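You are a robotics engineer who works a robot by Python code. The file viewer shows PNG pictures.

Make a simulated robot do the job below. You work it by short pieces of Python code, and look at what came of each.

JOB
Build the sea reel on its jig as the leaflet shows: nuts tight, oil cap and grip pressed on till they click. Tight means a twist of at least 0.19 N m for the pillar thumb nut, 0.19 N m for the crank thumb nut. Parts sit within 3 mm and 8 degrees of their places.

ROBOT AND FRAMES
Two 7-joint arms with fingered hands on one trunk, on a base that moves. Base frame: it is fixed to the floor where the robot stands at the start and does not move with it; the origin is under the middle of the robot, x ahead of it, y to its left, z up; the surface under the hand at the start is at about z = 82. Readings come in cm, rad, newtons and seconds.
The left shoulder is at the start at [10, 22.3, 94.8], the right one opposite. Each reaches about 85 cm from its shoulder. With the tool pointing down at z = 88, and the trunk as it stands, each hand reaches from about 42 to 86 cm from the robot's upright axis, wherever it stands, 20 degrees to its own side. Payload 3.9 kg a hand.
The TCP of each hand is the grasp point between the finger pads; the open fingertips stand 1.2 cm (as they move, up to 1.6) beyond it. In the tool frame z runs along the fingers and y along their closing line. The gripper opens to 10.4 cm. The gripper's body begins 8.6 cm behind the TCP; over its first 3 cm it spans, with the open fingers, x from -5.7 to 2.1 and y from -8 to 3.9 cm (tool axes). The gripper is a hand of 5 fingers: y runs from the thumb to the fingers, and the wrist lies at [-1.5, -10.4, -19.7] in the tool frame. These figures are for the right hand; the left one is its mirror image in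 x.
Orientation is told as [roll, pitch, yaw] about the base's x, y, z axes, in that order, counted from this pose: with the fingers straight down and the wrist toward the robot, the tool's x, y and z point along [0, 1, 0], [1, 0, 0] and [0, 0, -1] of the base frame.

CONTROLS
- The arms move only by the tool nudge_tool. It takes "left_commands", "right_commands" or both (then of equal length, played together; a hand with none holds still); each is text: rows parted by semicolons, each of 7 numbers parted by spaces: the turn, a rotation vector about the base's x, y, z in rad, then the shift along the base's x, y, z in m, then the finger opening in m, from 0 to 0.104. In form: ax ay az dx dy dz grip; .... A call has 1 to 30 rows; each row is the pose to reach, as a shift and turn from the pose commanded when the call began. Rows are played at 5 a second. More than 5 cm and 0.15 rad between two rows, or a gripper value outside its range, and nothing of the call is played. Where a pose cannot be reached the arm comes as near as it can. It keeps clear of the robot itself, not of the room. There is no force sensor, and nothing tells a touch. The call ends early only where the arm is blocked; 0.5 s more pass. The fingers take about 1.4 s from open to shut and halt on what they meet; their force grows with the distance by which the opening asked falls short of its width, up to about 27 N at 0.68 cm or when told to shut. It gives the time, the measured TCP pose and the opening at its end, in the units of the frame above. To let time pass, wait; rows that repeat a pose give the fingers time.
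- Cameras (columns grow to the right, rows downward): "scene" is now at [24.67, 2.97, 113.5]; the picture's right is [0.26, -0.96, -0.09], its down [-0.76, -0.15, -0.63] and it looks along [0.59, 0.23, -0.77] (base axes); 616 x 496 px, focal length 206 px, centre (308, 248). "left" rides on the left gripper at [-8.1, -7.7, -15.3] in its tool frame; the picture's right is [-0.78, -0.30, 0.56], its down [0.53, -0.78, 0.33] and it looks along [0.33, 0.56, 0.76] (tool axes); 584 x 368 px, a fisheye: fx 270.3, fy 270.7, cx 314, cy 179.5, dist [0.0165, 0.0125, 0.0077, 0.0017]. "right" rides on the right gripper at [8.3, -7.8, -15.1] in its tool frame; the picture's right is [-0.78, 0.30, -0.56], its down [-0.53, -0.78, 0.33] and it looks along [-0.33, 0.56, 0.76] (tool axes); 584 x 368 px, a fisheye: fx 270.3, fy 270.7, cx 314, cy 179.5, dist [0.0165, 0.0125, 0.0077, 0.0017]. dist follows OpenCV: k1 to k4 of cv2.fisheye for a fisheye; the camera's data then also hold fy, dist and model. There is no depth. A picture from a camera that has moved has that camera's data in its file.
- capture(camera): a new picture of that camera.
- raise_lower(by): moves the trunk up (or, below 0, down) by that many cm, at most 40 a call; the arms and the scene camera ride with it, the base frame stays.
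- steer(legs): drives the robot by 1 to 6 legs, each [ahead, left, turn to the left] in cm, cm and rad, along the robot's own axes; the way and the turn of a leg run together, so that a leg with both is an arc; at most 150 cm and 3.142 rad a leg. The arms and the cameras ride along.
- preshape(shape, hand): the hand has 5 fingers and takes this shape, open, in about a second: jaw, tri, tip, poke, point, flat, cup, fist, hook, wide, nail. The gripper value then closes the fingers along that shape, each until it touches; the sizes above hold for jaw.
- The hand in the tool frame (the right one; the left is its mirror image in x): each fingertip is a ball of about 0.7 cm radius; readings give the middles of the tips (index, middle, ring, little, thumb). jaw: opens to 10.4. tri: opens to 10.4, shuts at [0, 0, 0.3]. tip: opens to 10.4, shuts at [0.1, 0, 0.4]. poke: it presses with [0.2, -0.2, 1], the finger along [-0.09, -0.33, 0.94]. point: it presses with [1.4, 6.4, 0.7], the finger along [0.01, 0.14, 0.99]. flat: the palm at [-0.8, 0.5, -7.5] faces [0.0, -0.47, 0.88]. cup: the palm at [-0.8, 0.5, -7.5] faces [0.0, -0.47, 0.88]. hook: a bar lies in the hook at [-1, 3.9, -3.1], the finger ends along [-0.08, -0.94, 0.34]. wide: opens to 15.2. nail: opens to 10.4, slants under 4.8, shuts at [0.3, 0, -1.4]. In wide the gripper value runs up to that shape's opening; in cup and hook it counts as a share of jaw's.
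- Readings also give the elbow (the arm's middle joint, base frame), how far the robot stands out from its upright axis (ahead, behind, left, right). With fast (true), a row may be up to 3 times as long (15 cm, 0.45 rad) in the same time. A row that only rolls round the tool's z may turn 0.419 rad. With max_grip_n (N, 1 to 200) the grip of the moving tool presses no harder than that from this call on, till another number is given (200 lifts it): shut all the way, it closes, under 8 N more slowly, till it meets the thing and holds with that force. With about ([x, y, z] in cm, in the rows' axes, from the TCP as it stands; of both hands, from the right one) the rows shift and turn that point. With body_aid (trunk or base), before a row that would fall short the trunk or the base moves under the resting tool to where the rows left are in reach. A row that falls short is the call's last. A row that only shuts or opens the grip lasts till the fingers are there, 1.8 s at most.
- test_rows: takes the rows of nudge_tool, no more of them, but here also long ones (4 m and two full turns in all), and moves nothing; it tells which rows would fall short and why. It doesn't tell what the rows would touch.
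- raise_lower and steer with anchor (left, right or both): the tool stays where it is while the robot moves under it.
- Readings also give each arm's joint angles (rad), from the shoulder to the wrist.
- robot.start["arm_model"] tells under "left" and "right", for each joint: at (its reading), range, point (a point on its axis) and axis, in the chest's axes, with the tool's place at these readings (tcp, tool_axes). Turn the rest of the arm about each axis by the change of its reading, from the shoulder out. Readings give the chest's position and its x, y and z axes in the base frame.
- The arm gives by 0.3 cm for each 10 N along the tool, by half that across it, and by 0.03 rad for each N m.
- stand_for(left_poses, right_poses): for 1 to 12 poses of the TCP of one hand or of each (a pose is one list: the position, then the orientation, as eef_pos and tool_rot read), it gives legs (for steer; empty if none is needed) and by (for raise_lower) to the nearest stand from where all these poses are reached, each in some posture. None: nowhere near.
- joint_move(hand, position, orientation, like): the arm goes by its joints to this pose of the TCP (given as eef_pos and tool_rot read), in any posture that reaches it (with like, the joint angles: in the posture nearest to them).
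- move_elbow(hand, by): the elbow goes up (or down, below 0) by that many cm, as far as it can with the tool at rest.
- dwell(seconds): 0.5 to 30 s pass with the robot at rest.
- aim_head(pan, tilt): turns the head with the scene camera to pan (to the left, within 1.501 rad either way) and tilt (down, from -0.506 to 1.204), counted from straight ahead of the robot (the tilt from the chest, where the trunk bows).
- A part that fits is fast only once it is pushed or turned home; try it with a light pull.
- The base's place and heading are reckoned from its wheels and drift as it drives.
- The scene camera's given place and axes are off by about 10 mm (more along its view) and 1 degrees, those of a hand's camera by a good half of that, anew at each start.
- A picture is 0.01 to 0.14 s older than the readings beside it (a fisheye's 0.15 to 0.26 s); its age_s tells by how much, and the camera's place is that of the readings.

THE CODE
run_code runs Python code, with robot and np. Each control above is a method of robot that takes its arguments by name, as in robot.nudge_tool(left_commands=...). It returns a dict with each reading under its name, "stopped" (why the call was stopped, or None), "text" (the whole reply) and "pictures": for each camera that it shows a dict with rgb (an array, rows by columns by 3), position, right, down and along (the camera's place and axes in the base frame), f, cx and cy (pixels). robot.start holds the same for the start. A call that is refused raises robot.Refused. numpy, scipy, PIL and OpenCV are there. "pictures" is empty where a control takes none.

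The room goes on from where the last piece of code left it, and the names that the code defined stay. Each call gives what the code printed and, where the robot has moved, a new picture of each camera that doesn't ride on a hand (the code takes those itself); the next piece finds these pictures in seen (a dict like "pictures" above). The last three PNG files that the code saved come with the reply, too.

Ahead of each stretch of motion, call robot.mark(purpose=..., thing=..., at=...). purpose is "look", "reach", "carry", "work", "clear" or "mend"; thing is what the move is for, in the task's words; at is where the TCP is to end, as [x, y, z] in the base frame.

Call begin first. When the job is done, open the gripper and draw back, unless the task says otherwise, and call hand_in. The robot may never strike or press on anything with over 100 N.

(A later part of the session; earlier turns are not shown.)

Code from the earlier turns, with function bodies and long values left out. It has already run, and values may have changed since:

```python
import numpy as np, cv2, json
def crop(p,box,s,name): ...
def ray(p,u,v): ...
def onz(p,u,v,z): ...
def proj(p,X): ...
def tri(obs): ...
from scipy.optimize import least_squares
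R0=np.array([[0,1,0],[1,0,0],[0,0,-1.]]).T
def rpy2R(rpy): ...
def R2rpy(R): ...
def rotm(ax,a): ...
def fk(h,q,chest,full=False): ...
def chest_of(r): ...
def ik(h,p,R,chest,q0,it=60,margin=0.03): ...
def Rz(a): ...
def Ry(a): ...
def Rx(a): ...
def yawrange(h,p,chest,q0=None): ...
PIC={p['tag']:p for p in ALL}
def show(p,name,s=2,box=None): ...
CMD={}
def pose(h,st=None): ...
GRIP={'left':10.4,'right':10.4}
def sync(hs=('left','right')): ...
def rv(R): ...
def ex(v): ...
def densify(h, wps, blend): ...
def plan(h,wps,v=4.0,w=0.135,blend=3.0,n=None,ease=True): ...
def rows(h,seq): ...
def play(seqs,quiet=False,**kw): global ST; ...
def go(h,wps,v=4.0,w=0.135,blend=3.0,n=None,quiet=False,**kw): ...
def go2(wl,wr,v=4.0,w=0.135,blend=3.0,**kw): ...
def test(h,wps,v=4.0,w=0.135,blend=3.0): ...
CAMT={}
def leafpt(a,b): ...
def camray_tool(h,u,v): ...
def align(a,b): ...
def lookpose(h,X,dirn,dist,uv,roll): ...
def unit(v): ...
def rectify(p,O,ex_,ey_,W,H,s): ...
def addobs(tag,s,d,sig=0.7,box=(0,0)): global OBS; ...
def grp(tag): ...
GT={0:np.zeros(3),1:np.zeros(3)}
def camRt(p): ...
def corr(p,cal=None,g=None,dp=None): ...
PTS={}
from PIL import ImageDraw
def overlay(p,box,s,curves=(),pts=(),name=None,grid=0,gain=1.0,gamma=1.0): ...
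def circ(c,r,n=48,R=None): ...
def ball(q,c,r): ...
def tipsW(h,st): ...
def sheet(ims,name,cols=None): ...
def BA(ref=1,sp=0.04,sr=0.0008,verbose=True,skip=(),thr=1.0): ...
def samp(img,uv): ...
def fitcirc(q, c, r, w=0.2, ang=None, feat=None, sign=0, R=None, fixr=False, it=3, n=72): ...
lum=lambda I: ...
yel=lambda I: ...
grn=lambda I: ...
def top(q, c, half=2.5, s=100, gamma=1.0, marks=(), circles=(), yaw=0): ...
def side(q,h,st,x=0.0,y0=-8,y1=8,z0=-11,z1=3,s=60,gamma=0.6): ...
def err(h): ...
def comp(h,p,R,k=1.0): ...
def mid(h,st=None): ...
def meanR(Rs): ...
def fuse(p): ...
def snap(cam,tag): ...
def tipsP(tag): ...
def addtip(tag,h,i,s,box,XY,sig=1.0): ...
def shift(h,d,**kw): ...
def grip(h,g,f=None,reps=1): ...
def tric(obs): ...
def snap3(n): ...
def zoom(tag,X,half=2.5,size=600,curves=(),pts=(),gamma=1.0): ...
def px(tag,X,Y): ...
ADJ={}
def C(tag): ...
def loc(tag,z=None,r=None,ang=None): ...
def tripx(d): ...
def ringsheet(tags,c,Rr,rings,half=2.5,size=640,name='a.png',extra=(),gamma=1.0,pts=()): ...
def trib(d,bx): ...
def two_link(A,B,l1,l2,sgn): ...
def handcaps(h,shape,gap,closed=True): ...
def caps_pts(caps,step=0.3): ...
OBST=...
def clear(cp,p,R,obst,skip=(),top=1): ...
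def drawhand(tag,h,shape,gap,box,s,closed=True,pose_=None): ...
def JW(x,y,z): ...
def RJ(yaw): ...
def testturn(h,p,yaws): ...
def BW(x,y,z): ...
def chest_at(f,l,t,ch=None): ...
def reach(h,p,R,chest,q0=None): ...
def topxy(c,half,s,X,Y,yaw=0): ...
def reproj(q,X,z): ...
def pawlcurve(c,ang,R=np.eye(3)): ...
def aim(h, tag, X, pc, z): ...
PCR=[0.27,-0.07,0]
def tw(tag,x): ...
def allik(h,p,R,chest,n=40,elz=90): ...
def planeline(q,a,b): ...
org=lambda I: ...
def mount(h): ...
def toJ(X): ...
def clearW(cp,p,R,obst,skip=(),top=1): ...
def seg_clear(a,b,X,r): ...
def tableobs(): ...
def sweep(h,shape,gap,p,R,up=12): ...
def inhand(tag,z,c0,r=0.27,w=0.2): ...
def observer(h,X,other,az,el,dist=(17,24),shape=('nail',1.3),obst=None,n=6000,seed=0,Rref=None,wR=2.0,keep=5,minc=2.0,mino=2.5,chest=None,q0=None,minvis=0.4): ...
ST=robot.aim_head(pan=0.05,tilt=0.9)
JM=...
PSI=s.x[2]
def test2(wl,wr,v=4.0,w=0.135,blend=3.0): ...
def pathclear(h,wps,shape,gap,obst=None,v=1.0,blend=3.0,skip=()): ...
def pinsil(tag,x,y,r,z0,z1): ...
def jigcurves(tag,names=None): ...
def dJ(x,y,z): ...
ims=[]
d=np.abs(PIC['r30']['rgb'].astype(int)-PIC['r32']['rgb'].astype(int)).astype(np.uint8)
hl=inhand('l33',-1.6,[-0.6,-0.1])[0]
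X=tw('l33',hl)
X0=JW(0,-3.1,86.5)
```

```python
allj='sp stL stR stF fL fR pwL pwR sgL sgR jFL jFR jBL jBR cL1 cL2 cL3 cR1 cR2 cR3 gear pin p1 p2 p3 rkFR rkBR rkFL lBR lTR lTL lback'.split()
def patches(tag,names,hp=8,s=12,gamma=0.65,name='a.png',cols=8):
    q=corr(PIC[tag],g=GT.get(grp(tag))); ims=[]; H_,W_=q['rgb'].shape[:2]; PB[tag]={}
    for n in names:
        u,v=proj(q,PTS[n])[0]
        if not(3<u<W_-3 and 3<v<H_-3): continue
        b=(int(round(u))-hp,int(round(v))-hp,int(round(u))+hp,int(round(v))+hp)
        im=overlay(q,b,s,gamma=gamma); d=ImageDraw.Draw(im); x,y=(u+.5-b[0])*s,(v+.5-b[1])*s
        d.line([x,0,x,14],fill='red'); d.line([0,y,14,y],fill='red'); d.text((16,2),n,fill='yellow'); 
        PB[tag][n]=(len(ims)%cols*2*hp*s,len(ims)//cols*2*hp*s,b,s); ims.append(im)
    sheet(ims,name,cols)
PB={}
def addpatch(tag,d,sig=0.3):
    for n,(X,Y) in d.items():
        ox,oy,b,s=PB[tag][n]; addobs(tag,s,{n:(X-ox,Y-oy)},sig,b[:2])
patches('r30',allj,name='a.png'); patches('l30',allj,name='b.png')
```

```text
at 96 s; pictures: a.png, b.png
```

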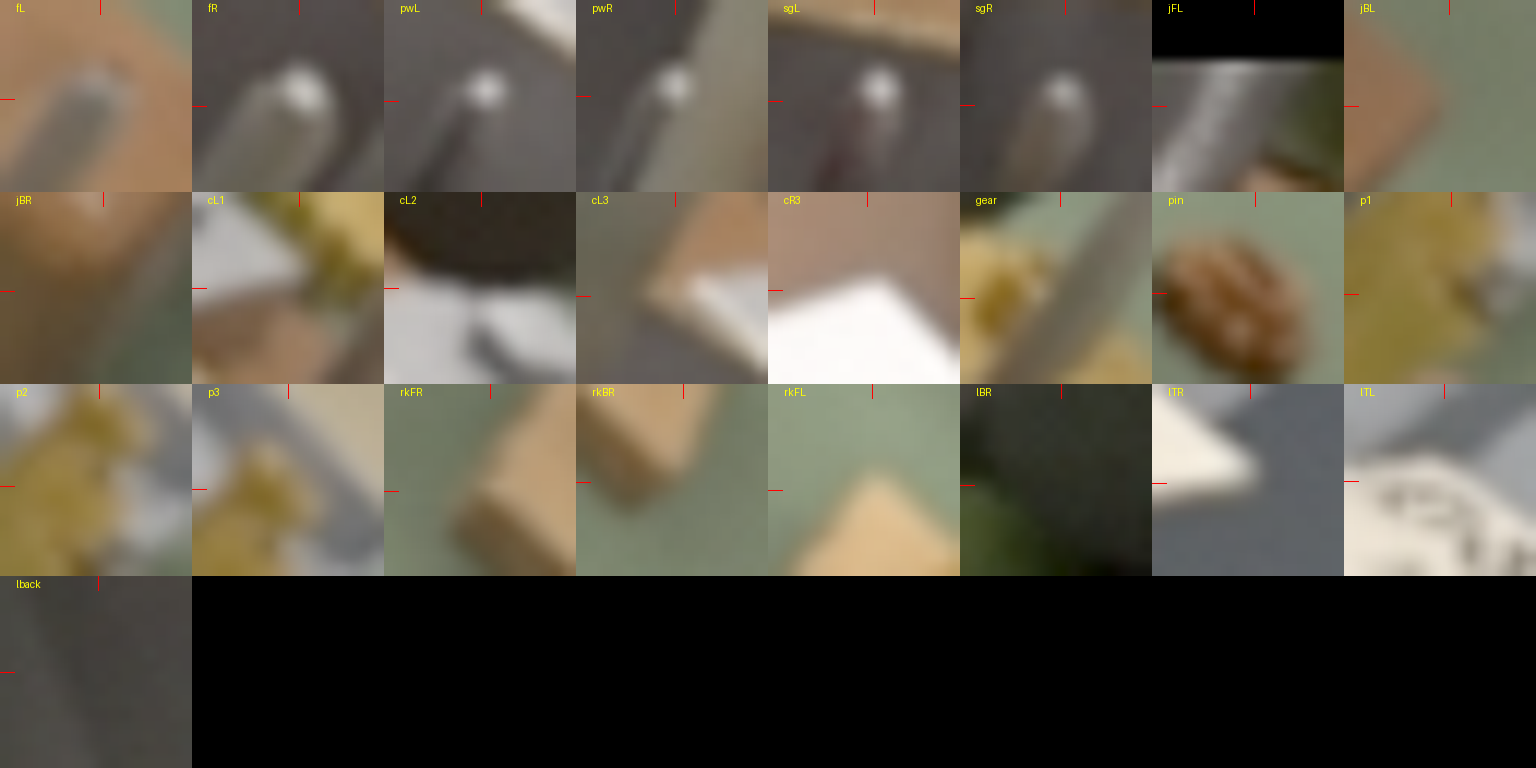

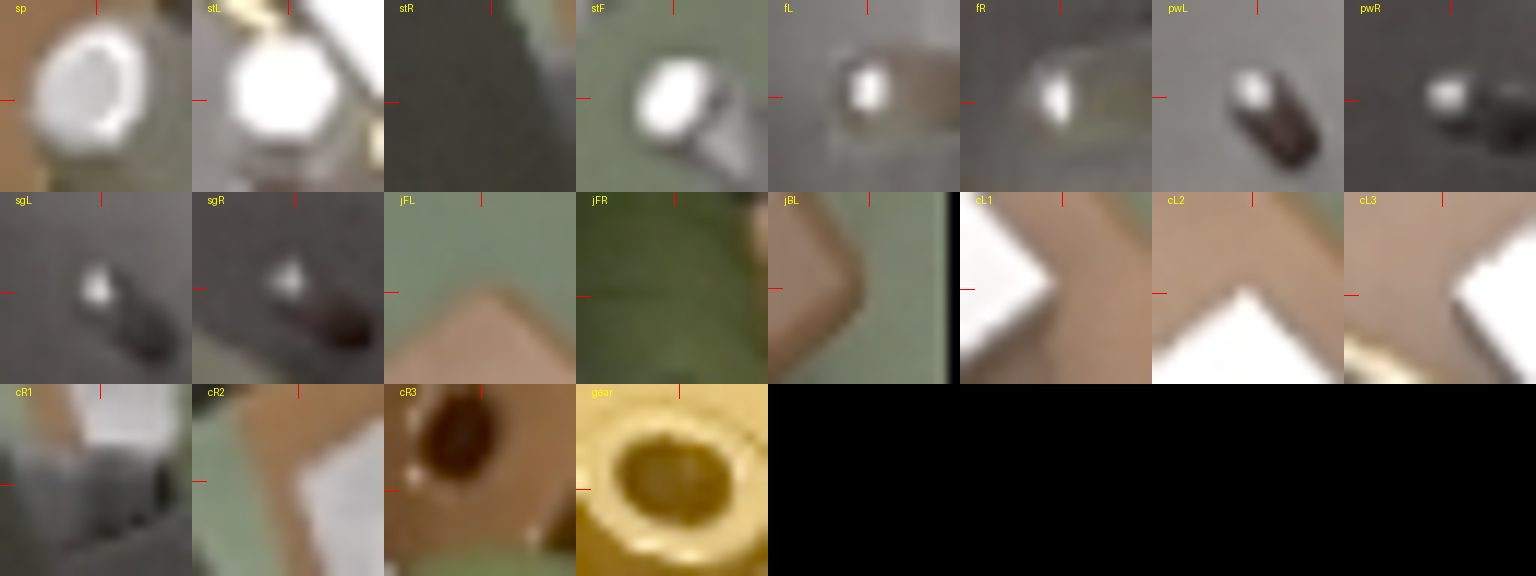

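```python
addpatch('r30',dict(fL=(97,82),fR=(304,89),pwL=(487,89),pwR=(675,86),sgL=(880,89),sgR=(1062,90),jBL=(1447,112),cL1=(306,274),cL3=(688,283),cR3=(877,277),rkFR=(481,484),rkBR=(679,474),rkFL=(876,466),lTR=(1262,470),lTL=(1432,455),p3=(268,470),pin=(1245,280)),0.4)
addpatch('l30',dict(sp=(88,90),stL=(284,86),stF=(673,97),fL=(865,89),fR=(1054,99),pwL=(1253,89),pwR=(1446,94),sgL=(97,287),sgR=(288,279),jFL=(489,283),cL1=(1056,282),cL2=(1246,288),cL3=(1451,291),cR2=(297,476),gear=(675,482)),0.35)
BA(ref=4,sp=0.06,verbose=False,thr=1.7); GT[4]=np.zeros(3)
s=least_squares(lambda x:np.concatenate([(Rz(x[2])@np.array(v))[:2]+x[:2]-PTS[n][:2] for n,v in JM.items()]),[37,33,0.16])
J=np.r_[s.x[:2],0]; PSI=s.x[2]; print(J,np.degrees(PSI)); print([ (n,round(PTS[n][2],2)) for n in JM])
def snapall(n,active):
    for c in ['scene']+[h for h in ('left','right') if h!=active]+[active]:
        snap(c,c[0]+str(n))
hr=inhand('r30',-1.6,[0.4,-0.1])[0]; print(hr)
RR=RJ(182); pR=JW(0,3.1,86.7)-RR@hr
print(clearW(caps_pts(handcaps('right','nail',1.2)),pR,RR,OBST,top=5))
def obstpts(obst,X):
    P_=[];R_=[]
    for n,x,y,r,z0,z1 in obst:
        if r<0.5 and z1>87:
            for z in np.arange(max(z0,85.7),z1,0.4): P_.append(JW(x,y,z)); R_.append(r)
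    return np.array(P_),np.array(R_)
def addobst(sw,obst=None):
    a,b=obstpts(obst or OBST,None); return sw[0],sw[1],np.vstack([sw[2],a]),np.r_[sw[3],b]
sw=addobst(sweep('right','nail',1.2,pR,RR))
ob=observer('left',JW(0,3.1,87),sw,(60,100),(18,36),Rref=rpy2R([0,-0.3,-1.3]),minc=2.5,mino=4,n=10000,shape=('nail',2.5))
```

```text
scene [-0.63 -0.39 -0.98] [-0.06 -0.66 -0.89] sd [0.06 0.07 0.06] [0.08 0.07 0.07]
left [-0.14 -0.4   1.36] [-0.03  0.04  0.32] sd [0.04 0.04 0.05] [0.07 0.06 0.07]
right [ 0.94 -0.14 -0.05] [ 0.47  0.32 -0.32] sd [0.05 0.06 0.06] [0.08 0.07 0.07]
g 0 [0.13 0.45] 0.30207915046666123
g 1 [0.05 0.11] 0.07637833766062035
l0 rms 0.34 [-0.03 -0.02  0.01] []
l1 rms 0.37 [ 0.   -0.01 -0.01] []
l2 rms 0.30 [ 0.02 -0.02 -0.01] []
l29 rms 0.32 [ 0.01  0.01 -0.01] []
l3 rms 0.86 [ 0.03  0.06 -0.01] []
l30 rms 0.20 [-0.   -0.   -0.01] []
l4 rms 0.18 [-0.07 -0.    0.02] []
l5 rms 0.23 [-0.    0.01  0.02] []
r0 rms 0.27 [ 0.   -0.01 -0.  ] []
r1 rms 0.40 [-0.02 -0.04 -0.  ] []
r29 rms 0.56 [-0.05 -0.    0.02] [('lBR', array([-2.1, -0.6]))]
r30 rms 0.45 [ 0.03 -0.03 -0.02] []
r4 rms 0.37 [ 0.05 -0.01 -0.01] []
s0 rms 0.44 [-0.04  0.03  0.03] []
s1 rms 0.24 [ 0.07  0.   -0.04] []
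s2 rms 0.43 [-0.03 -0.    0.01] []
s29 rms 0.18 [ 0.01  0.01 -0.01] []
s4 rms 0.27 [0.01 0.03 0.01] []
tips [[0.7, -0.6], [-0.7, -1.7], [-0.9, 2.5], [-0.8, 0.6], [-0.1, -0.9], [-0.5, -1.7], [0.5, 0.1], [0.3, 0.2], [0.9, 0.3], [-0.2, -0.3]]
[37.27 33.5   0.  ] 9.37314452043682
[('sp', np.float64(94.54)), ('stL', np.float64(92.93)), ('stR', np.float64(93.01)), ('stF', np.float64(93.01)), ('fL', np.float64(88.61)), ('fR', np.float64(88.62)), ('pwL', np.float64(86.77)), ('pwR', np.float64(86.75)), ('sgL', np.float64(86.76)), ('sgR', np.float64(86.76))]
[ 0.43 -0.21 -1.6 ]
[(0.06, 'plate', 'ttip'), (0.84, 'stL', 'rtip'), (1.01, 'board', 'ttip'), (1.08, 'ratch', 'ttip'), (1.33, 'spindle', 'palm')]
{'vis': 3088, 'own': 2891, 'other': 761, 'obst': 2905} 29
[50.89 42.93 85.61] [-0.13 -0.35 -1.2 ] {'az': 64, 'el': 35, 'D': 18.8, 'px': (511, 97), 'c': (3.17, 'table', 'tprox'), 'dmin': 5.5, 'vis': 0.5} [ 1.49  0.91 -1.46  1.71  2.24 -0.83 -0.89] [ 23.07  75.85 102.19]
[50.9  45.33 86.44] [ 0.01 -0.44 -1.11] {'az': 74, 'el': 31, 'D': 18.7, 'px': (520, 75), 'c': (2.66, 'p1', 'tmeta'), 'dmin': 5.3, 'vis': 0.5} [ 1.43  1.05 -1.43  1.86  2.17 -0.62 -0.9 ] [ 18.65  78.1  102.1 ]
[48.87 45.56 86.66] [ 0.04 -0.69 -1.  ] {'az': 89, 'el': 21, 'D': 17.6, 'px': (509, 92), 'c': (2.6, 'table', 'tprox'), 'dmin': 5.2, 'vis': 0.7} [ 1.12  1.19 -1.24  2.    2.49 -0.35 -1.3 ] [12.98 79.41 99.56]
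[47.55 45.42 85.66] [ 0.2  -0.38 -1.37] {'az': 86, 'el': 24, 'D': 19.1, 'px': (418, 54), 'c': (2.53, 'board', 'itip'), 'dmin': 4.1, 'vis': 0.7} [ 1.38  1.11 -1.38  1.95  2.14 -0.68 -1.12] [ 16.84  78.75 101.82]
[49.94 45.33 85.96] [-0.15 -0.36 -1.09] {'az': 71, 'el': 34, 'D': 20.0, 'px': (505, 98), 'c': (2.54, 'p1', 'tmeta'), 'dmin': 5.8, 'vis': 0.4} [ 1.48  1.01 -1.46  1.78  2.24 -0.77 -0.84] [ 20.18  77.48 102.57]
at 96 s; pictures: none, as the robot has not moved
```

```python
def seq(h,wps,n,start=None,**kw):
    save=(CMD[h],GRIP[h])
    if start is not None: CMD[h]=(start[0],start[1]); GRIP[h]=start[2]
    s=plan(h,wps,n=n,**kw); CMD[h],GRIP[h]=save
    return s
def hold(h,n): return [(CMD[h][0],CMD[h][1],GRIP[h])]*n
def check2(seqs,shapes,obst=None,skip=(),rows_test=True):
    n=max(len(s) for s in seqs.values())
    full={h:(seqs[h]+[seqs[h][-1]]*(n-len(seqs[h])) if h in seqs else hold(h,n)) for h in ('left','right')}
    cps={h:caps_pts(handcaps(h,*shapes[h]),0.8) for h in full}; ob_=(obst or OBST)+tableobs()
    best={'left':(99,),'right':(99,),'both':(99,)}
    prev={h:(CMD[h][0],CMD[h][1]) for h in full}
    for i in range(n):
        for a in (0.33,0.67,1.0):
            W={}
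            for h in full:
                p=prev[h][0]+a*(full[h][i][0]-prev[h][0]); R=ex(a*rv(full[h][i][1]@prev[h][1].T))@prev[h][1]
                c=clearW(cps[h],p,R,ob_,skip)[0]
                if h in seqs and c[0]<best[h][0]: best[h]=c+(i,)
                W[h]=p+cps[h][0]@R.T
            d=(np.linalg.norm(W['left'][:,None]-W['right'][None],axis=2)-cps['left'][1][:,None]-cps['right'][1][None]).min()
            if d<best['both'][0]: best['both']=(round(float(d),1),i)
        prev={h:full[h][i][:2] for h in full}
    print(n,'rows',best)
    if rows_test:
        ii=list(range(n)) if n<=30 else [int(i) for i in np.linspace(0,n-1,30)]
        t=robot.test_rows(**{h+'_commands':rows(h,[full[h][i] for i in ii]) for h in seqs})['text']
        print('\n'.join(l for l in t.split('\n') if 'fingertips' not in l))
OBL=(np.array([50.2,42.8,86.3]),rpy2R([-0.06,-0.41,-1.2]))
p0=CMD['left'][0]
sl=plan('left',[(p0+[0,0,11],),((47,45,98),rpy2R([0,-0.2,-1.6])),(OBL[0]+[0,0,4],OBL[1]),OBL],blend=2)
sr=hold('right',5)+plan('right',[((55,29,93),rpy2R([0,-0.2,2.1])),(pR+[4,-6,14],RJ(150)),(pR+[0,0,12],RR),(pR+[0,0,5.5],RR)],blend=1.5,n=len(sl)-2)
check2({'left':sl,'right':sr},{'left':('nail',2.5),'right':('nail',1.2)})
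```

```text
22 rows {'left': (0.87, 'stR', 'rtip', 0), 'right': (0.9, 'stL', 'ttip', 21), 'both': (2.9, 11)}
every row is in reach
at 96 s; pictures: scene
```

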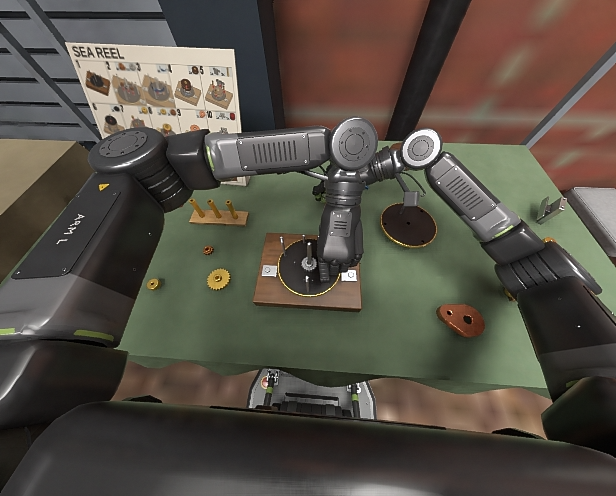

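```python
s1=plan('left',[(p0+[0,0,7],)],v=2.2,ease=False)
sl=s1+seq('left',[(p0+[0,0,11],),((47,45,98),rpy2R([0,-0.2,-1.6])),(OBL[0]+[0,0,4],OBL[1]),OBL],None,start=s1[-1],blend=2)
sr=hold('right',6)+plan('right',[((55,29,93),rpy2R([0,-0.2,2.1])),(pR+[4,-6,14],RJ(150)),(pR+[0,0,12],RR),(pR+[0,0,9],RR)],blend=1.5,n=len(sl)-3)
sr+=seq('right',[(pR+[0,0,1.5],RR)],None,start=sr[-1],v=1.6)
check2({'left':sl,'right':sr},{'left':('nail',2.5),'right':('nail',1.2)})
robot.mark(purpose='carry',thing='second pawl',at=list(pR))
play({'left':sl,'right':sr})
print(ST['right_elbow'],ST['left_elbow'])
snapall(35,'right')
for t in ('l35','r35'): loc(t)
hr=inhand('r35',-1.6,hr[:2])[0]; X=tw('r35',hr); print(hr,toJ(X))
b_=PSI-np.pi/2
sheet([zoom(t,X-[0,0,.6],3.2,900,curves=[(pawlcurve(X,b_),'cyan'),(pawlcurve(X-[0,0,.8],b_),'yellow'),(circ(X,0.25),'cyan')]+jigcurves(t),gamma=0.6) for t in ('l35','r35')],'a.png')
```

```text
30 rows {'left': (0.82, 'stR', 'rtip', 0), 'right': (0.84, 'stL', 'rtip', 29), 'both': (2.5, 13)}
every row is in reach
left t=103.1 pos [50.25 42.63 86.38] err [ 0.05 -0.17  0.08] rerr [-0.27 -0.1   0.06] gap 2.56
right t=103.1 pos [36.34 36.9  86.41] err [-0.13 -0.04 -0.19] rerr [ 0.11  0.02 -0.05] gap 1.04
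[45.65, 10.02, 105.53] [21.43, 77.21, 102.45]
l35 adj [0.01 0.14 0.  ] r 6.61 rms 0.016 n 118
r35 adj [-0.03 -0.11  0.  ] r 6.60 rms 0.015 n 137
[ 0.42 -0.21 -1.6 ] [[-0.17  3.08 88.06]]
at 103 s; pictures: scene, a.png
```

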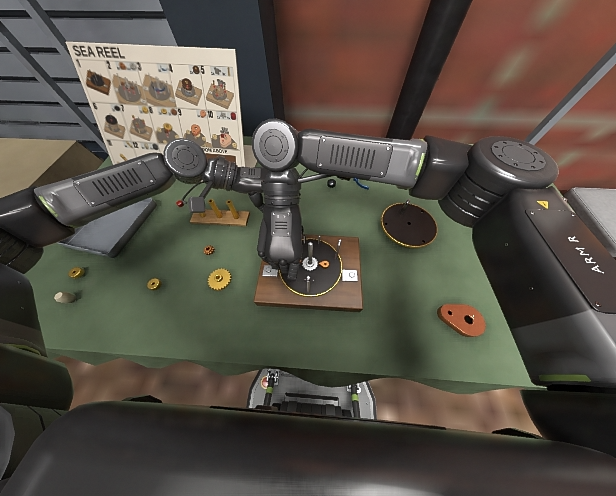

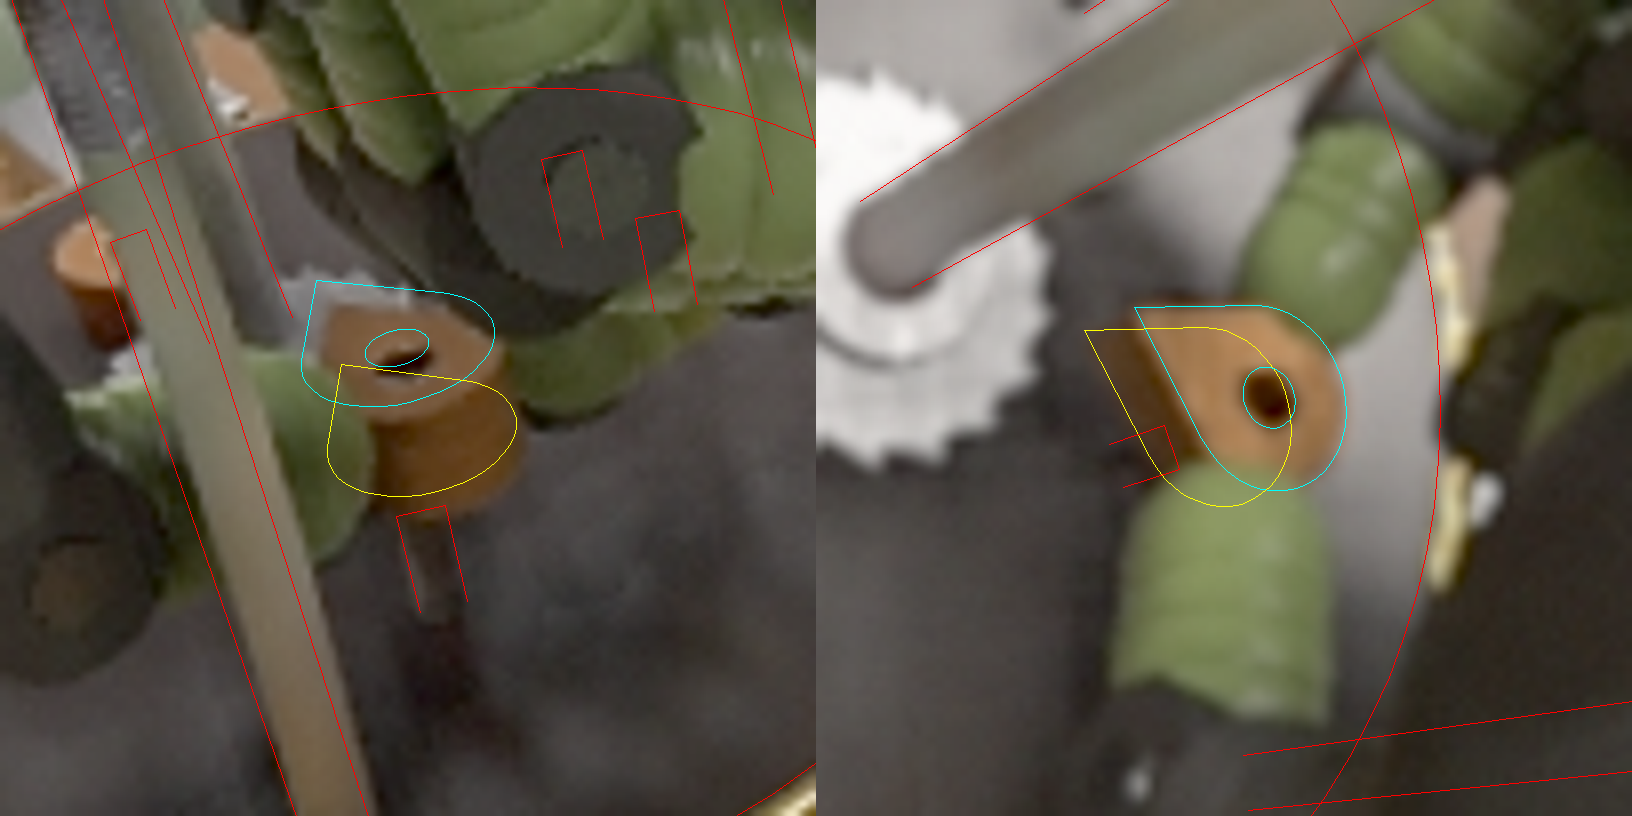

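```python
X,e=tripx({'l35':(406,363),'r35':(452,396)}); k=toJ(X)[0]; print(k,e)
pm,Rm=PIC['r35']['tool']; hr=Rm.T@(X-pm-ADJ['r35']); print(hr)
d=dJ(-k[0],3.1-k[1],0); print(d)
c0=CMD['right'][0].copy(); dz=87.15-k[2]
go('right',[(c0+d+[0,0,-0.15],),(c0+d+[0,0,dz],)],v=0.35,blend=0)
snapall(36,'right')
for t in ('l36','r36'): loc(t)
h2=inhand('r36',hr[2],hr[:2])[0]; X=tw('r36',h2); print(h2,toJ(X))
sheet([zoom(t,X-[0,0,.3],2.2,800,curves=[(pawlcurve(X,b_),'cyan')]+jigcurves(t,['pwL','stL','sp']),gamma=0.6) for t in ('l36','r36')],'a.png')
```

```text
[-0.21  3.12 87.95] [array([ 0.2, -0.3]), array([-0.2,  0.3])]
[ 0.38 -0.17 -1.48]
[0.21 0.02 0.  ]
right t=104.1 pos [36.66 36.9  85.69] err [-0.02 -0.05 -0.11] rerr [ 0.09  0.13 -0.05] gap 1.04
l36 adj [0.05 0.06 0.  ] r 6.65 rms 0.012 n 104
r36 adj [-0.19 -0.04  0.  ] r 6.52 rms 0.011 n 126
[ 0.36 -0.15 -1.48] [[-0.09  3.16 87.13]]
at 104 s; pictures: scene, a.png
```

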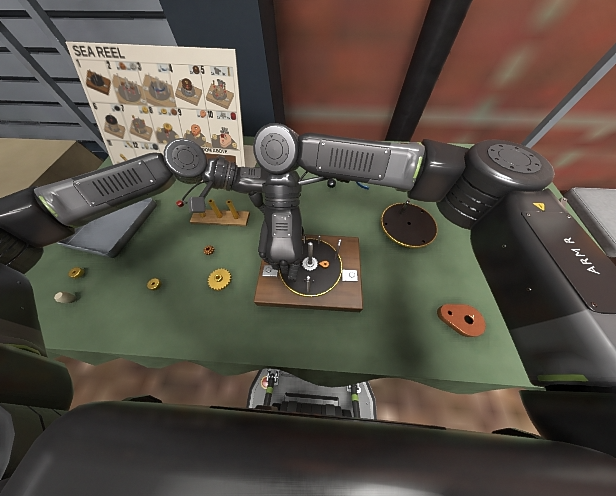

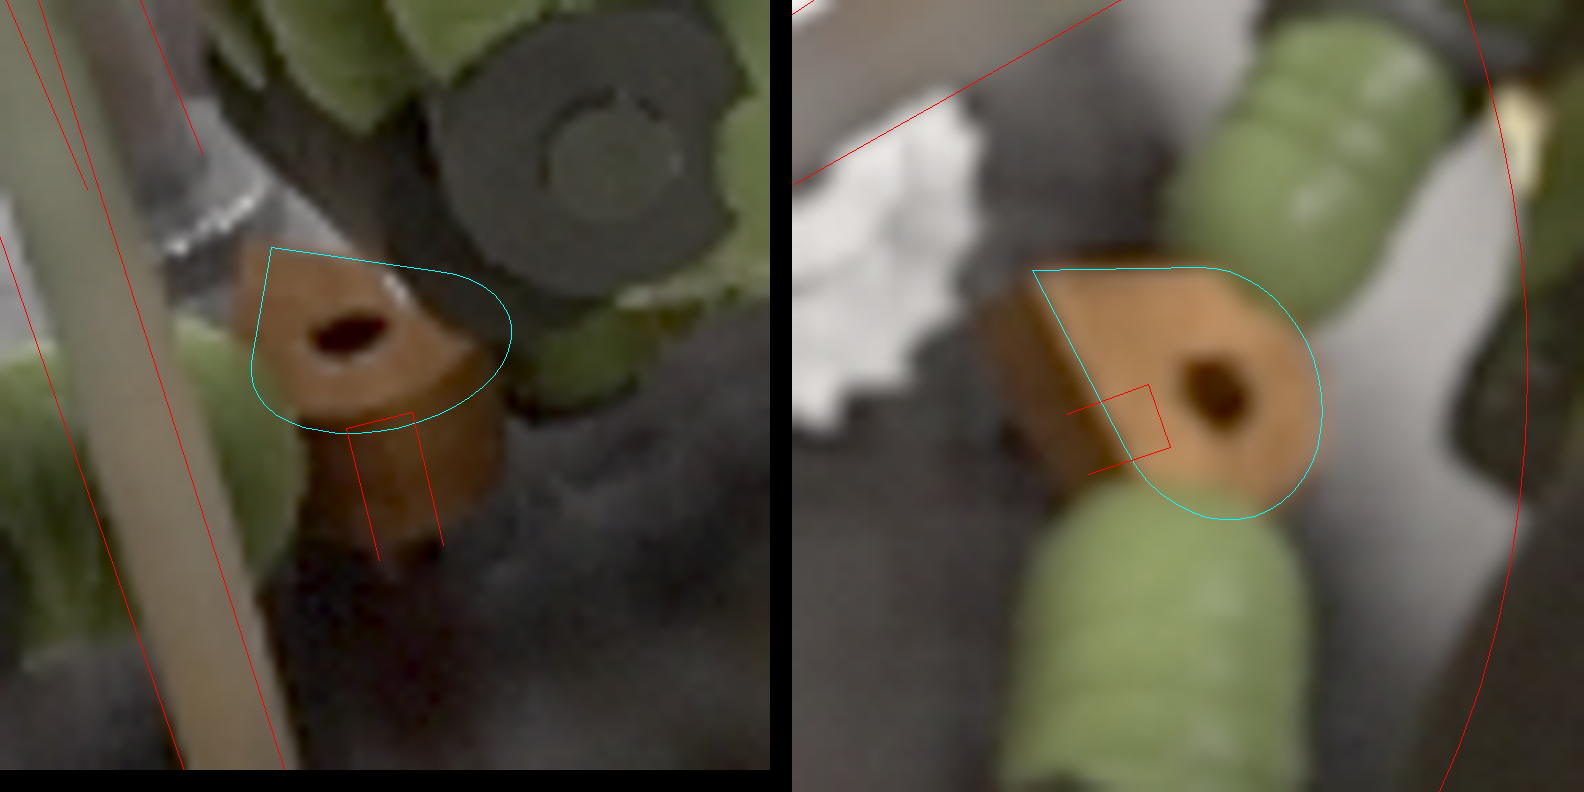

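```python
X,e=tripx({'l36':(348,335),'r36':(424,394)}); k=toJ(X)[0]; print(k,e)
shift('right',dJ(-0.5*k[0],0.5*(3.1-k[1]),-0.6),v=0.3)
snapall(37,'right')
for t in ('l37','r37'): loc(t)
X0=JW(0,3.1,86.6)
sheet([zoom(t,X0,2.2,800,curves=[(pawlcurve(X0,b_),'cyan')],gamma=0.6) for t in ('l37','r37')],'a.png')
```

```text
[ 0.03  3.08 87.27] [array([ 0.3, -0.3]), array([-0.2,  0.3])]
right t=105.2 pos [36.59 36.85 85.05] err [-0.08 -0.11 -0.15] rerr [ 0.11  0.02 -0.05] gap 1.07
l37 adj [0.05 0.08 0.  ] r 6.66 rms 0.012 n 102
r37 adj [-0.06 -0.    0.  ] r 6.54 rms 0.011 n 117
at 105 s; pictures: scene, a.png
```

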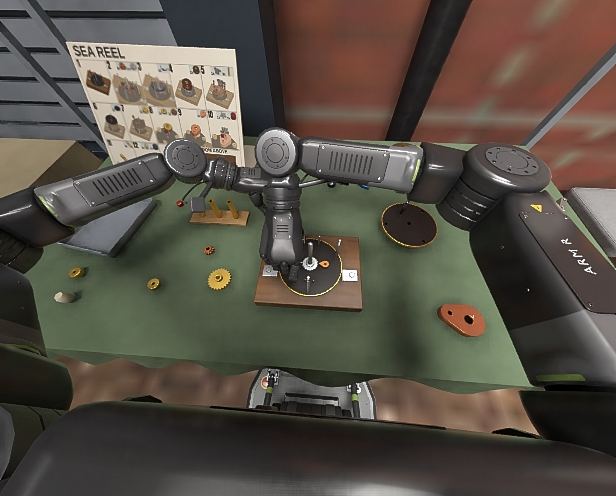

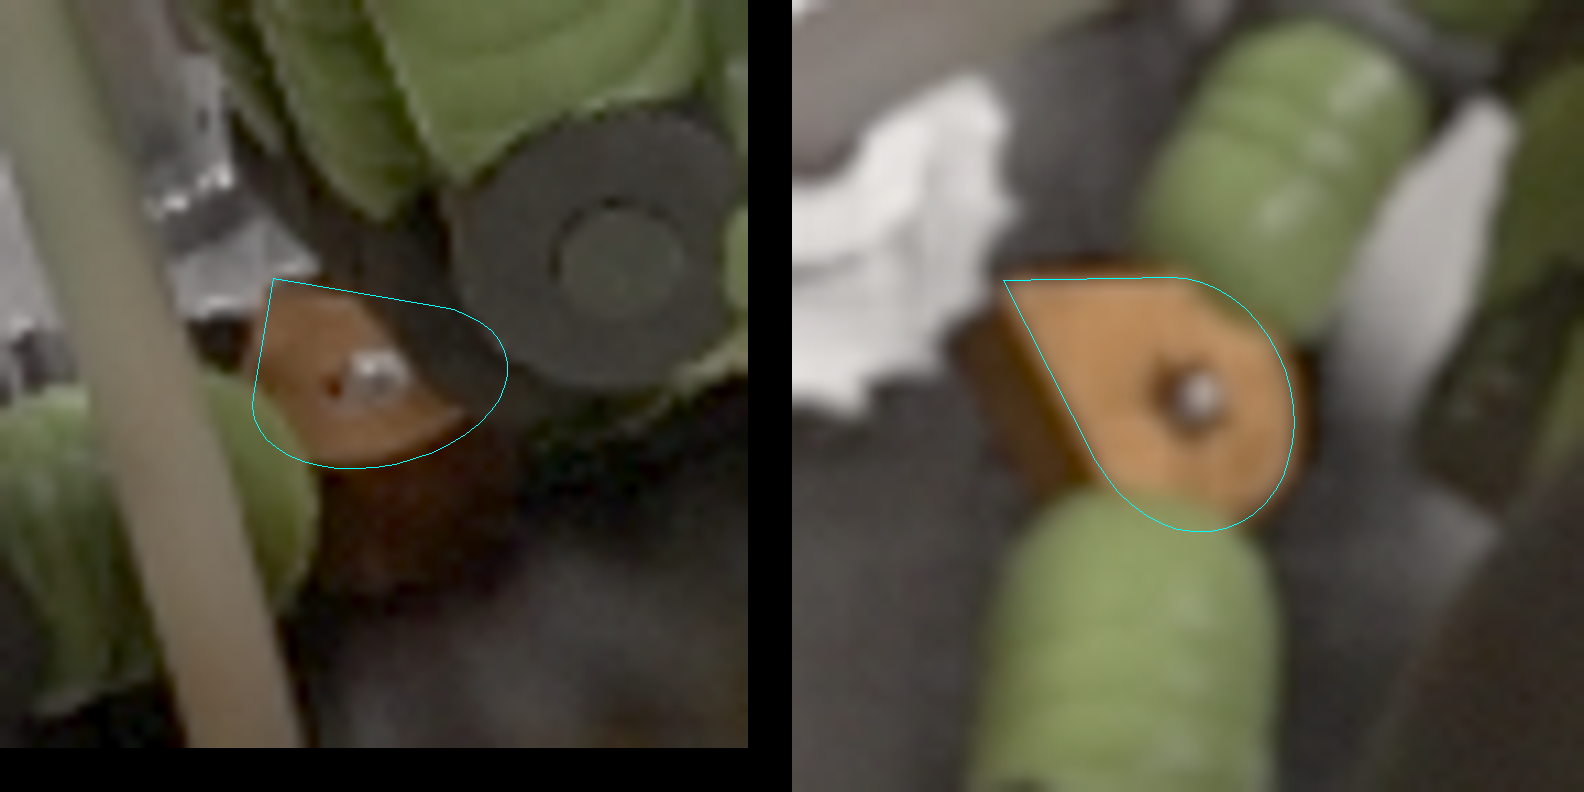

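```python
robot.mark(purpose='clear',thing='second pawl',at=list(CMD['right'][0]+[0,0,11]))
grip('right',2.5)
shift('right',[0,0,2.0],v=1.0)
snapall(38,'right')
for t in ('l38','r38'): loc(t)
sheet([zoom(t,X0,2.2,700,curves=[(pawlcurve(X0,b_),'cyan')],gamma=0.6) for t in ('l38','r38')],'a.png')
SC=np.array([70.5,24.5,82.8])
sheet([top(C(t),SC,6,70) for t in ('r24','r29','l29','l18')],'b.png',2)
for t in ('r24','r29','l29','l18'): print(C(t)['position'])
```

```text
right t=106.6 pos [36.6  36.84 85.04] err [-0.07 -0.12 -0.16] rerr [ 0.11  0.02 -0.05] gap 2.58
tips [0.17, 1.98, -1.43] [0.28, -2.08, -1.43]
right t=107.5 pos [36.69 37.02 87.21] err [0.02 0.06 0.01] rerr [ 0.11  0.02 -0.05] gap 2.54
l38 adj [ 0.03 -0.03  0.  ] r 6.60 rms 0.016 n 109
r38 adj [-0.05 -0.02  0.  ] r 6.61 rms 0.011 n 142
[ 75.78  24.08 101.63]
[ 48.49  19.72 114.55]
[ 35.73  49.83 117.43]
[ 32.69  34.82 121.26]
at 108 s; pictures: scene, a.png, b.png
```

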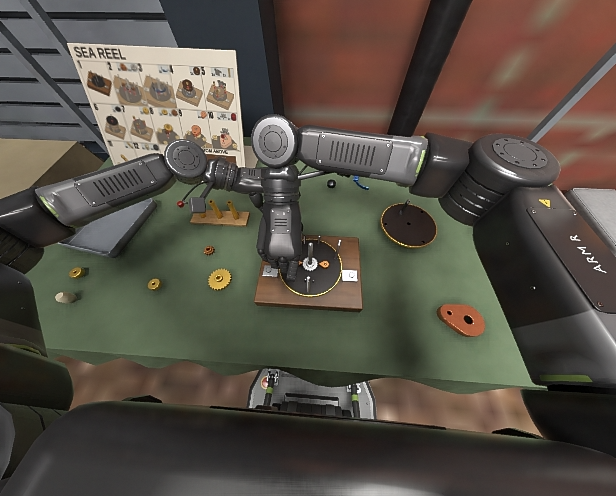

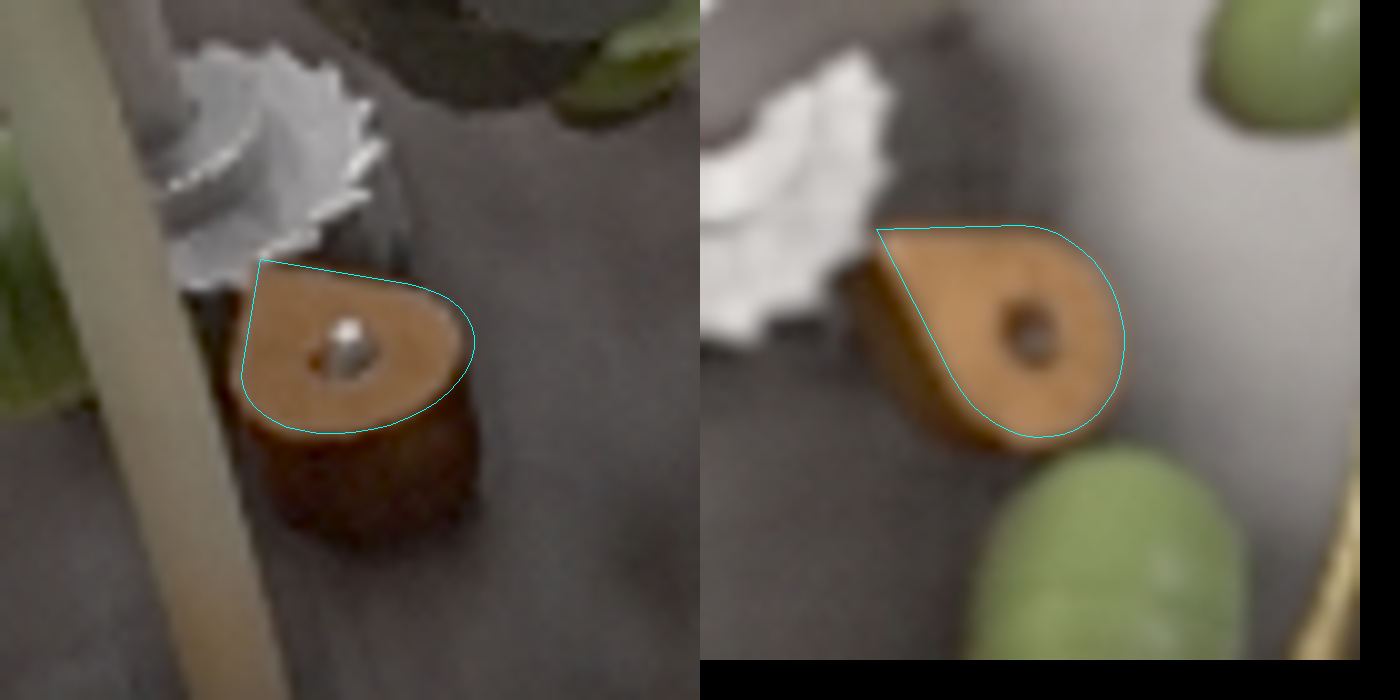

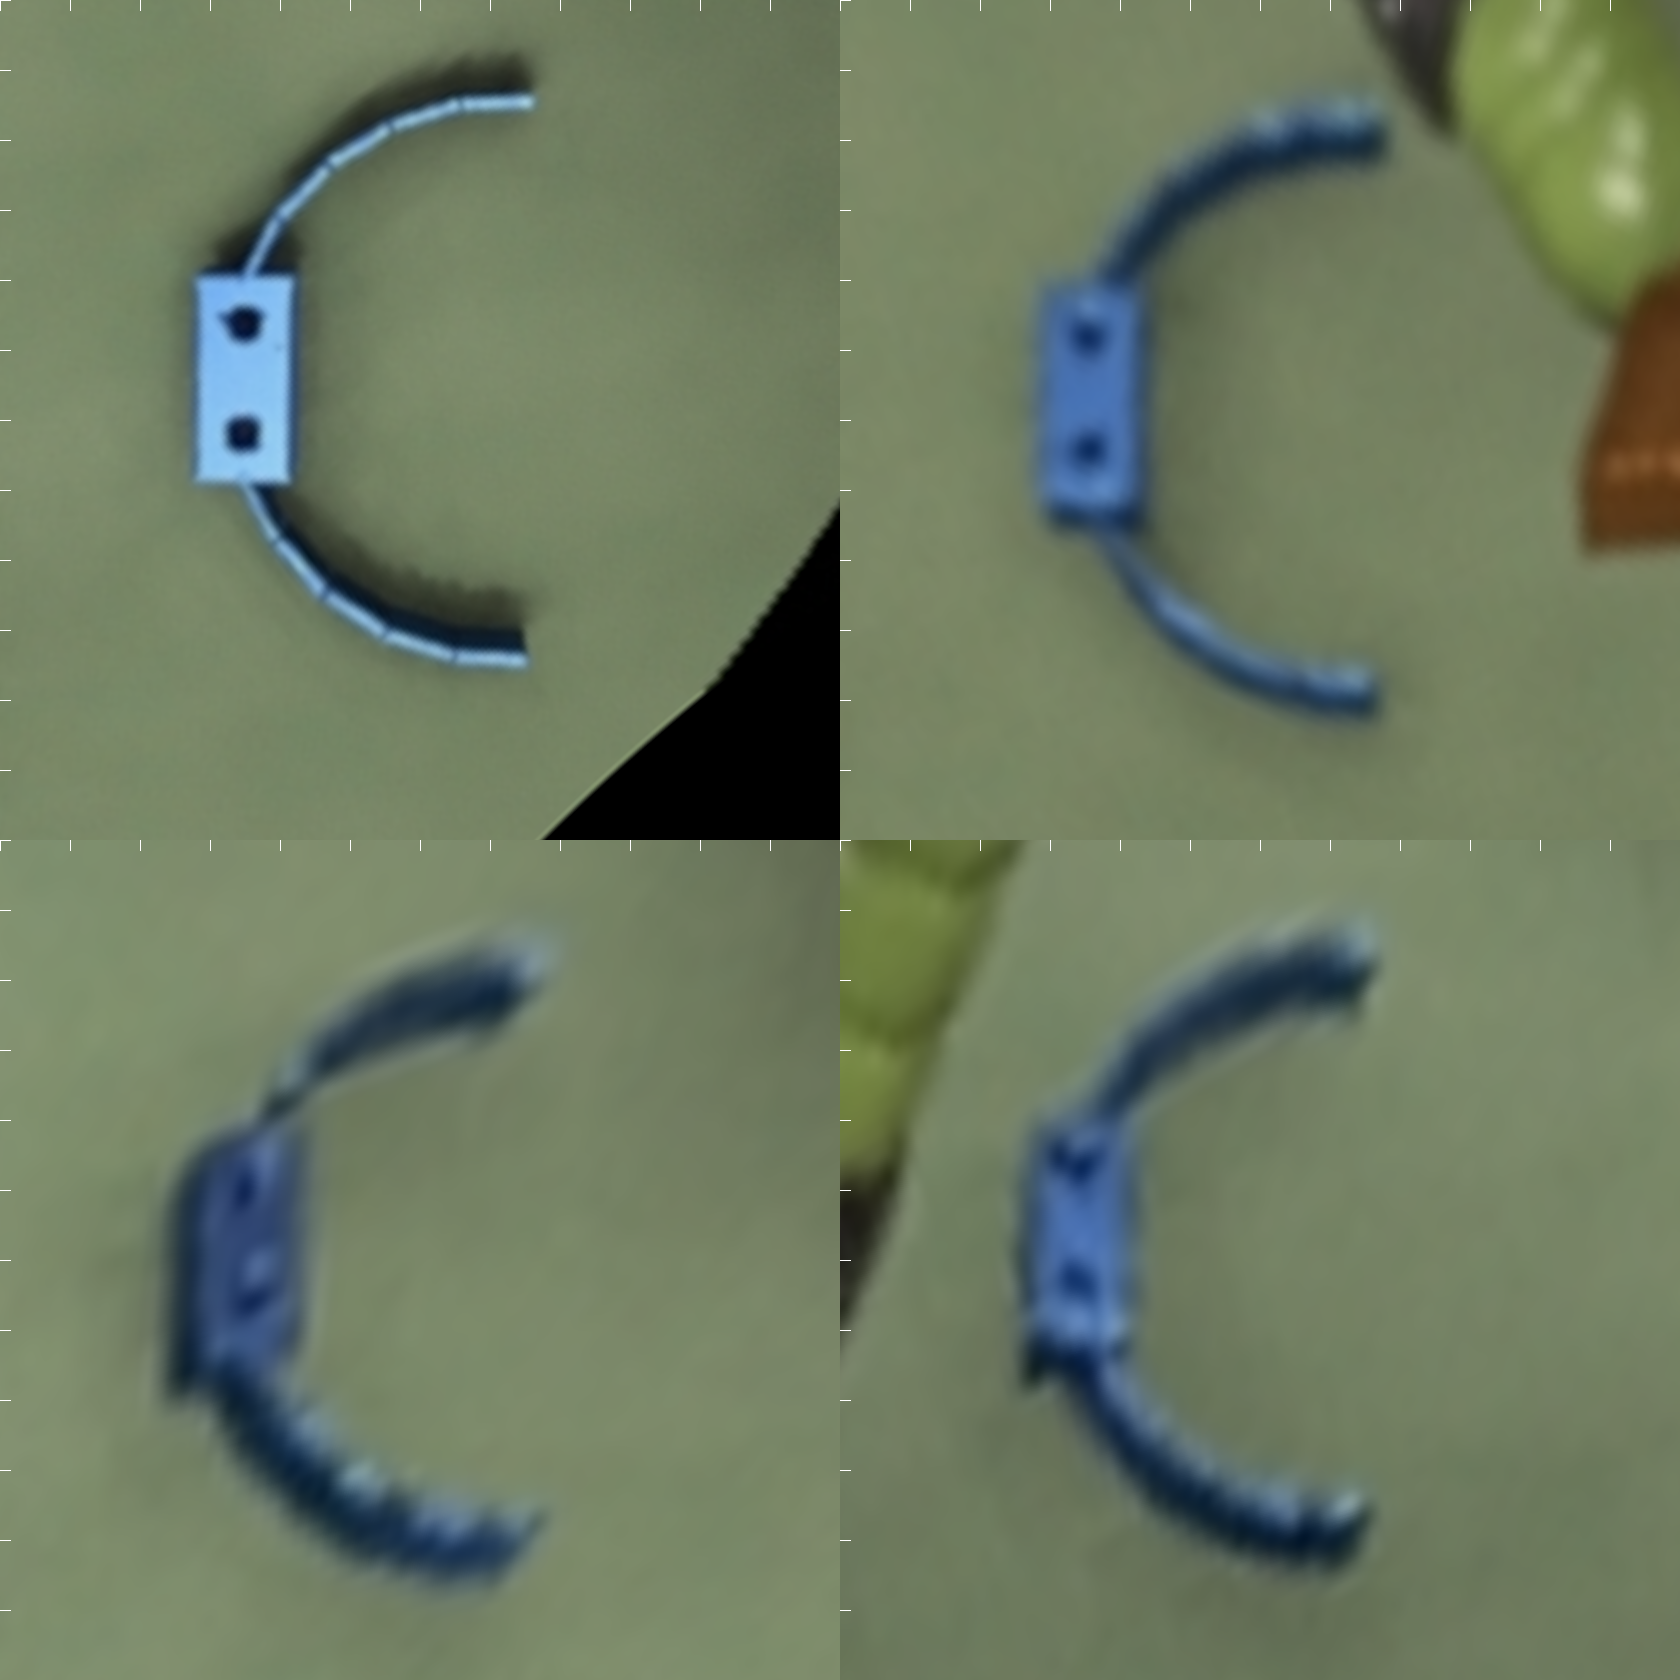

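```python
OBST=[o for o in OBST if o[0] not in('pawlL','pawlR')]+[('pawlL',0,3.1,0.76,85,86.75),('pawlR',0,-3.1,0.76,85,86.75)]
cp=caps_pts(handcaps('right','nail',2.7))
mouth=np.array([-0.2,-0.07,-0.78])
def springpose(lean,pitch,z):
    R=Rz(PSI)@Ry(-np.radians(lean))@Rx(-np.radians(pitch))@Rz(np.pi/2)@R0
    return JW(-3.8,0,z)-R@mouth,R
for lean in (10,13,16,19,22):
    for pitch in (0,4):
        p,R=springpose(lean,pitch,86.3); print(lean,pitch,clearW(cp,p,R,OBST,skip=('sgL','sgR','board'),top=4))
p,R=springpose(15,3,86.3); print(p,toJ(p+R@CAMT['right'][0]),toJ(chest_of(ST)[0]))
p0=CMD['right'][0]
print(test('right',[(p0+[0,0,12],),(p+[0,0,12],R),(p,)]))
```

```text
10 0 [(-0.29, 'spindle', 'palm'), (-0.24, 'stF', 'palm'), (0.39, 'plate', 'ttip'), (2.19, 'pawlL', 'rprox')]
10 4 [(-0.04, 'spindle', 'palm'), (0.04, 'stF', 'palm'), (0.3, 'plate', 'itip'), (2.0, 'pawlL', 'rprox')]
13 0 [(-0.31, 'stF', 'palm'), (0.13, 'spindle', 'palm'), (0.35, 'plate', 'ttip'), (2.35, 'pawlL', 'rprox')]
13 4 [(-0.02, 'stF', 'palm'), (0.24, 'spindle', 'lmid'), (0.27, 'plate', 'itip'), (2.16, 'pawlL', 'rprox')]
16 0 [(-0.28, 'stF', 'palm'), (0.32, 'plate', 'ttip'), (0.4, 'spindle', 'lmid'), (2.5, 'pawlL', 'rprox')]
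16 4 [(-0.01, 'stF', 'palm'), (0.23, 'plate', 'itip'), (0.49, 'spindle', 'lmid'), (2.31, 'pawlL', 'rprox')]
19 0 [(-0.17, 'stF', 'palm'), (0.28, 'plate', 'ttip'), (0.66, 'spindle', 'lmid'), (2.55, 'ratch', 'ttip')]
19 4 [(0.04, 'stF', 'mtip'), (0.2, 'plate', 'itip'), (0.76, 'spindle', 'lmid'), (2.46, 'pawlL', 'rprox')]
22 0 [(-0.24, 'stF', 'palm'), (0.25, 'plate', 'ttip'), (0.93, 'spindle', 'lmid'), (2.57, 'ratch', 'ttip')]
22 4 [(-0.21, 'stF', 'mtip'), (0.17, 'plate', 'itip'), (1.02, 'spindle', 'lmid'), (2.61, 'ratch', 'ttip')]
[33.52 32.91 85.49] [[-15.82  -6.98  98.28]] [[-32.06  -2.35 107.38]]
every row is in reach
right fingertips at the last pose, as now bent (base frame): [[32.6, 34.9, 86.6], [33.2, 32.7, 90.2], [34.5, 32.7, 91.5], [35.5, 32.8, 92.4], [33.2, 30.8, 86.9]]
at 108 s; pictures: scene
```

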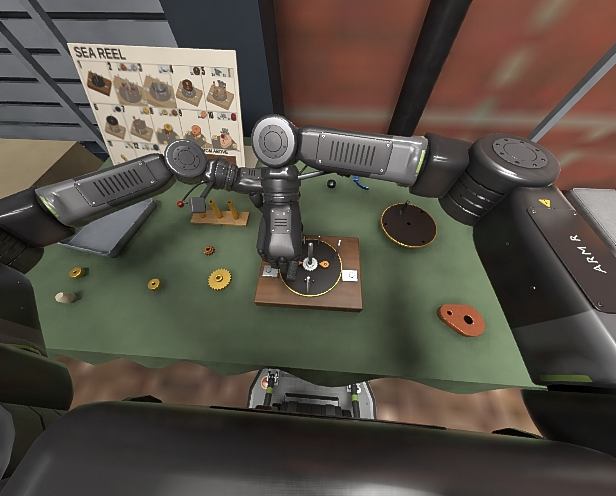

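```python
SB=np.array([70.98,26.97,82.68]); sa=np.radians(-90.5)
Rg=rpy2R([0,0,sa+np.pi/2]); PP=SB-0.5*np.array([np.cos(sa),np.sin(sa),0])
t=np.r_[(PP-Rg@np.array(PCR))[:2],84.0]
s1=plan('right',[(p0+[0,0,7],)],v=2.2,ease=False)
sr=s1+seq('right',[(p0+[0,0,11.5],),((56,27,99),rpy2R([0,0,1.9]),3.2),(t+[-2,0,8],rpy2R([0,0,0.25]),4.1),(t+[0,0,2],Rg),(t,)],None,start=s1[-1],blend=2)
check2({'right':sr},{'left':('nail',2.5),'right':('nail',2.6)})
robot.mark(purpose='reach',thing='spring',at=[t[0],t[1],81.1])
play({'right':sr})
snapall(39,'right'); q=C('r39')
def springcurves(c,R,zt=0.0):
    # c: middle of the block's top; R columns: toward the arms' tips, sideways, up
    blk=np.array([[-.7,-1.5],[.7,-1.5],[.7,1.5],[-.7,1.5],[-.7,-1.5]]); out=[c+np.c_[blk,0*blk[:,0]+zt]@R.T]
    for s_ in (1,-1):
        out.append(circ(c+R@np.array([0,0.8*s_,zt]),0.25,16,R))
        a=np.array([[0.03,1.47],[0.5,2.31],[1.21,3.05],[2.08,3.62],[3.05,3.95],[4.11,4.0]])*[1,s_]
        out.append(c+np.c_[a,0*a[:,0]+zt]@R.T)
    return out
top(q,SB+[0,-1.5,0],5.5,100,circles=[(c,'red') for c in springcurves(SB,Rz(sa))]).save('a.png')
```

```text
32 rows {'left': (99,), 'right': (0.86, 'stL', 'rtip', 0), 'both': (6.2, 0)}
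right hand would fall short: row 29 (row 29: the arm is stretched; short by 2.3 cm and 4.398 rad; another posture of the arm reaches the last pose; with body_aid the robot looks for a place from which the rows are in reach)
right t=114.9 pos [70.96 27.13 83.91] err [-0.09 -0.07 -0.09] rerr [0.17 0.23 0.1 ] gap 4.04
at 115 s; pictures: scene, a.png
```

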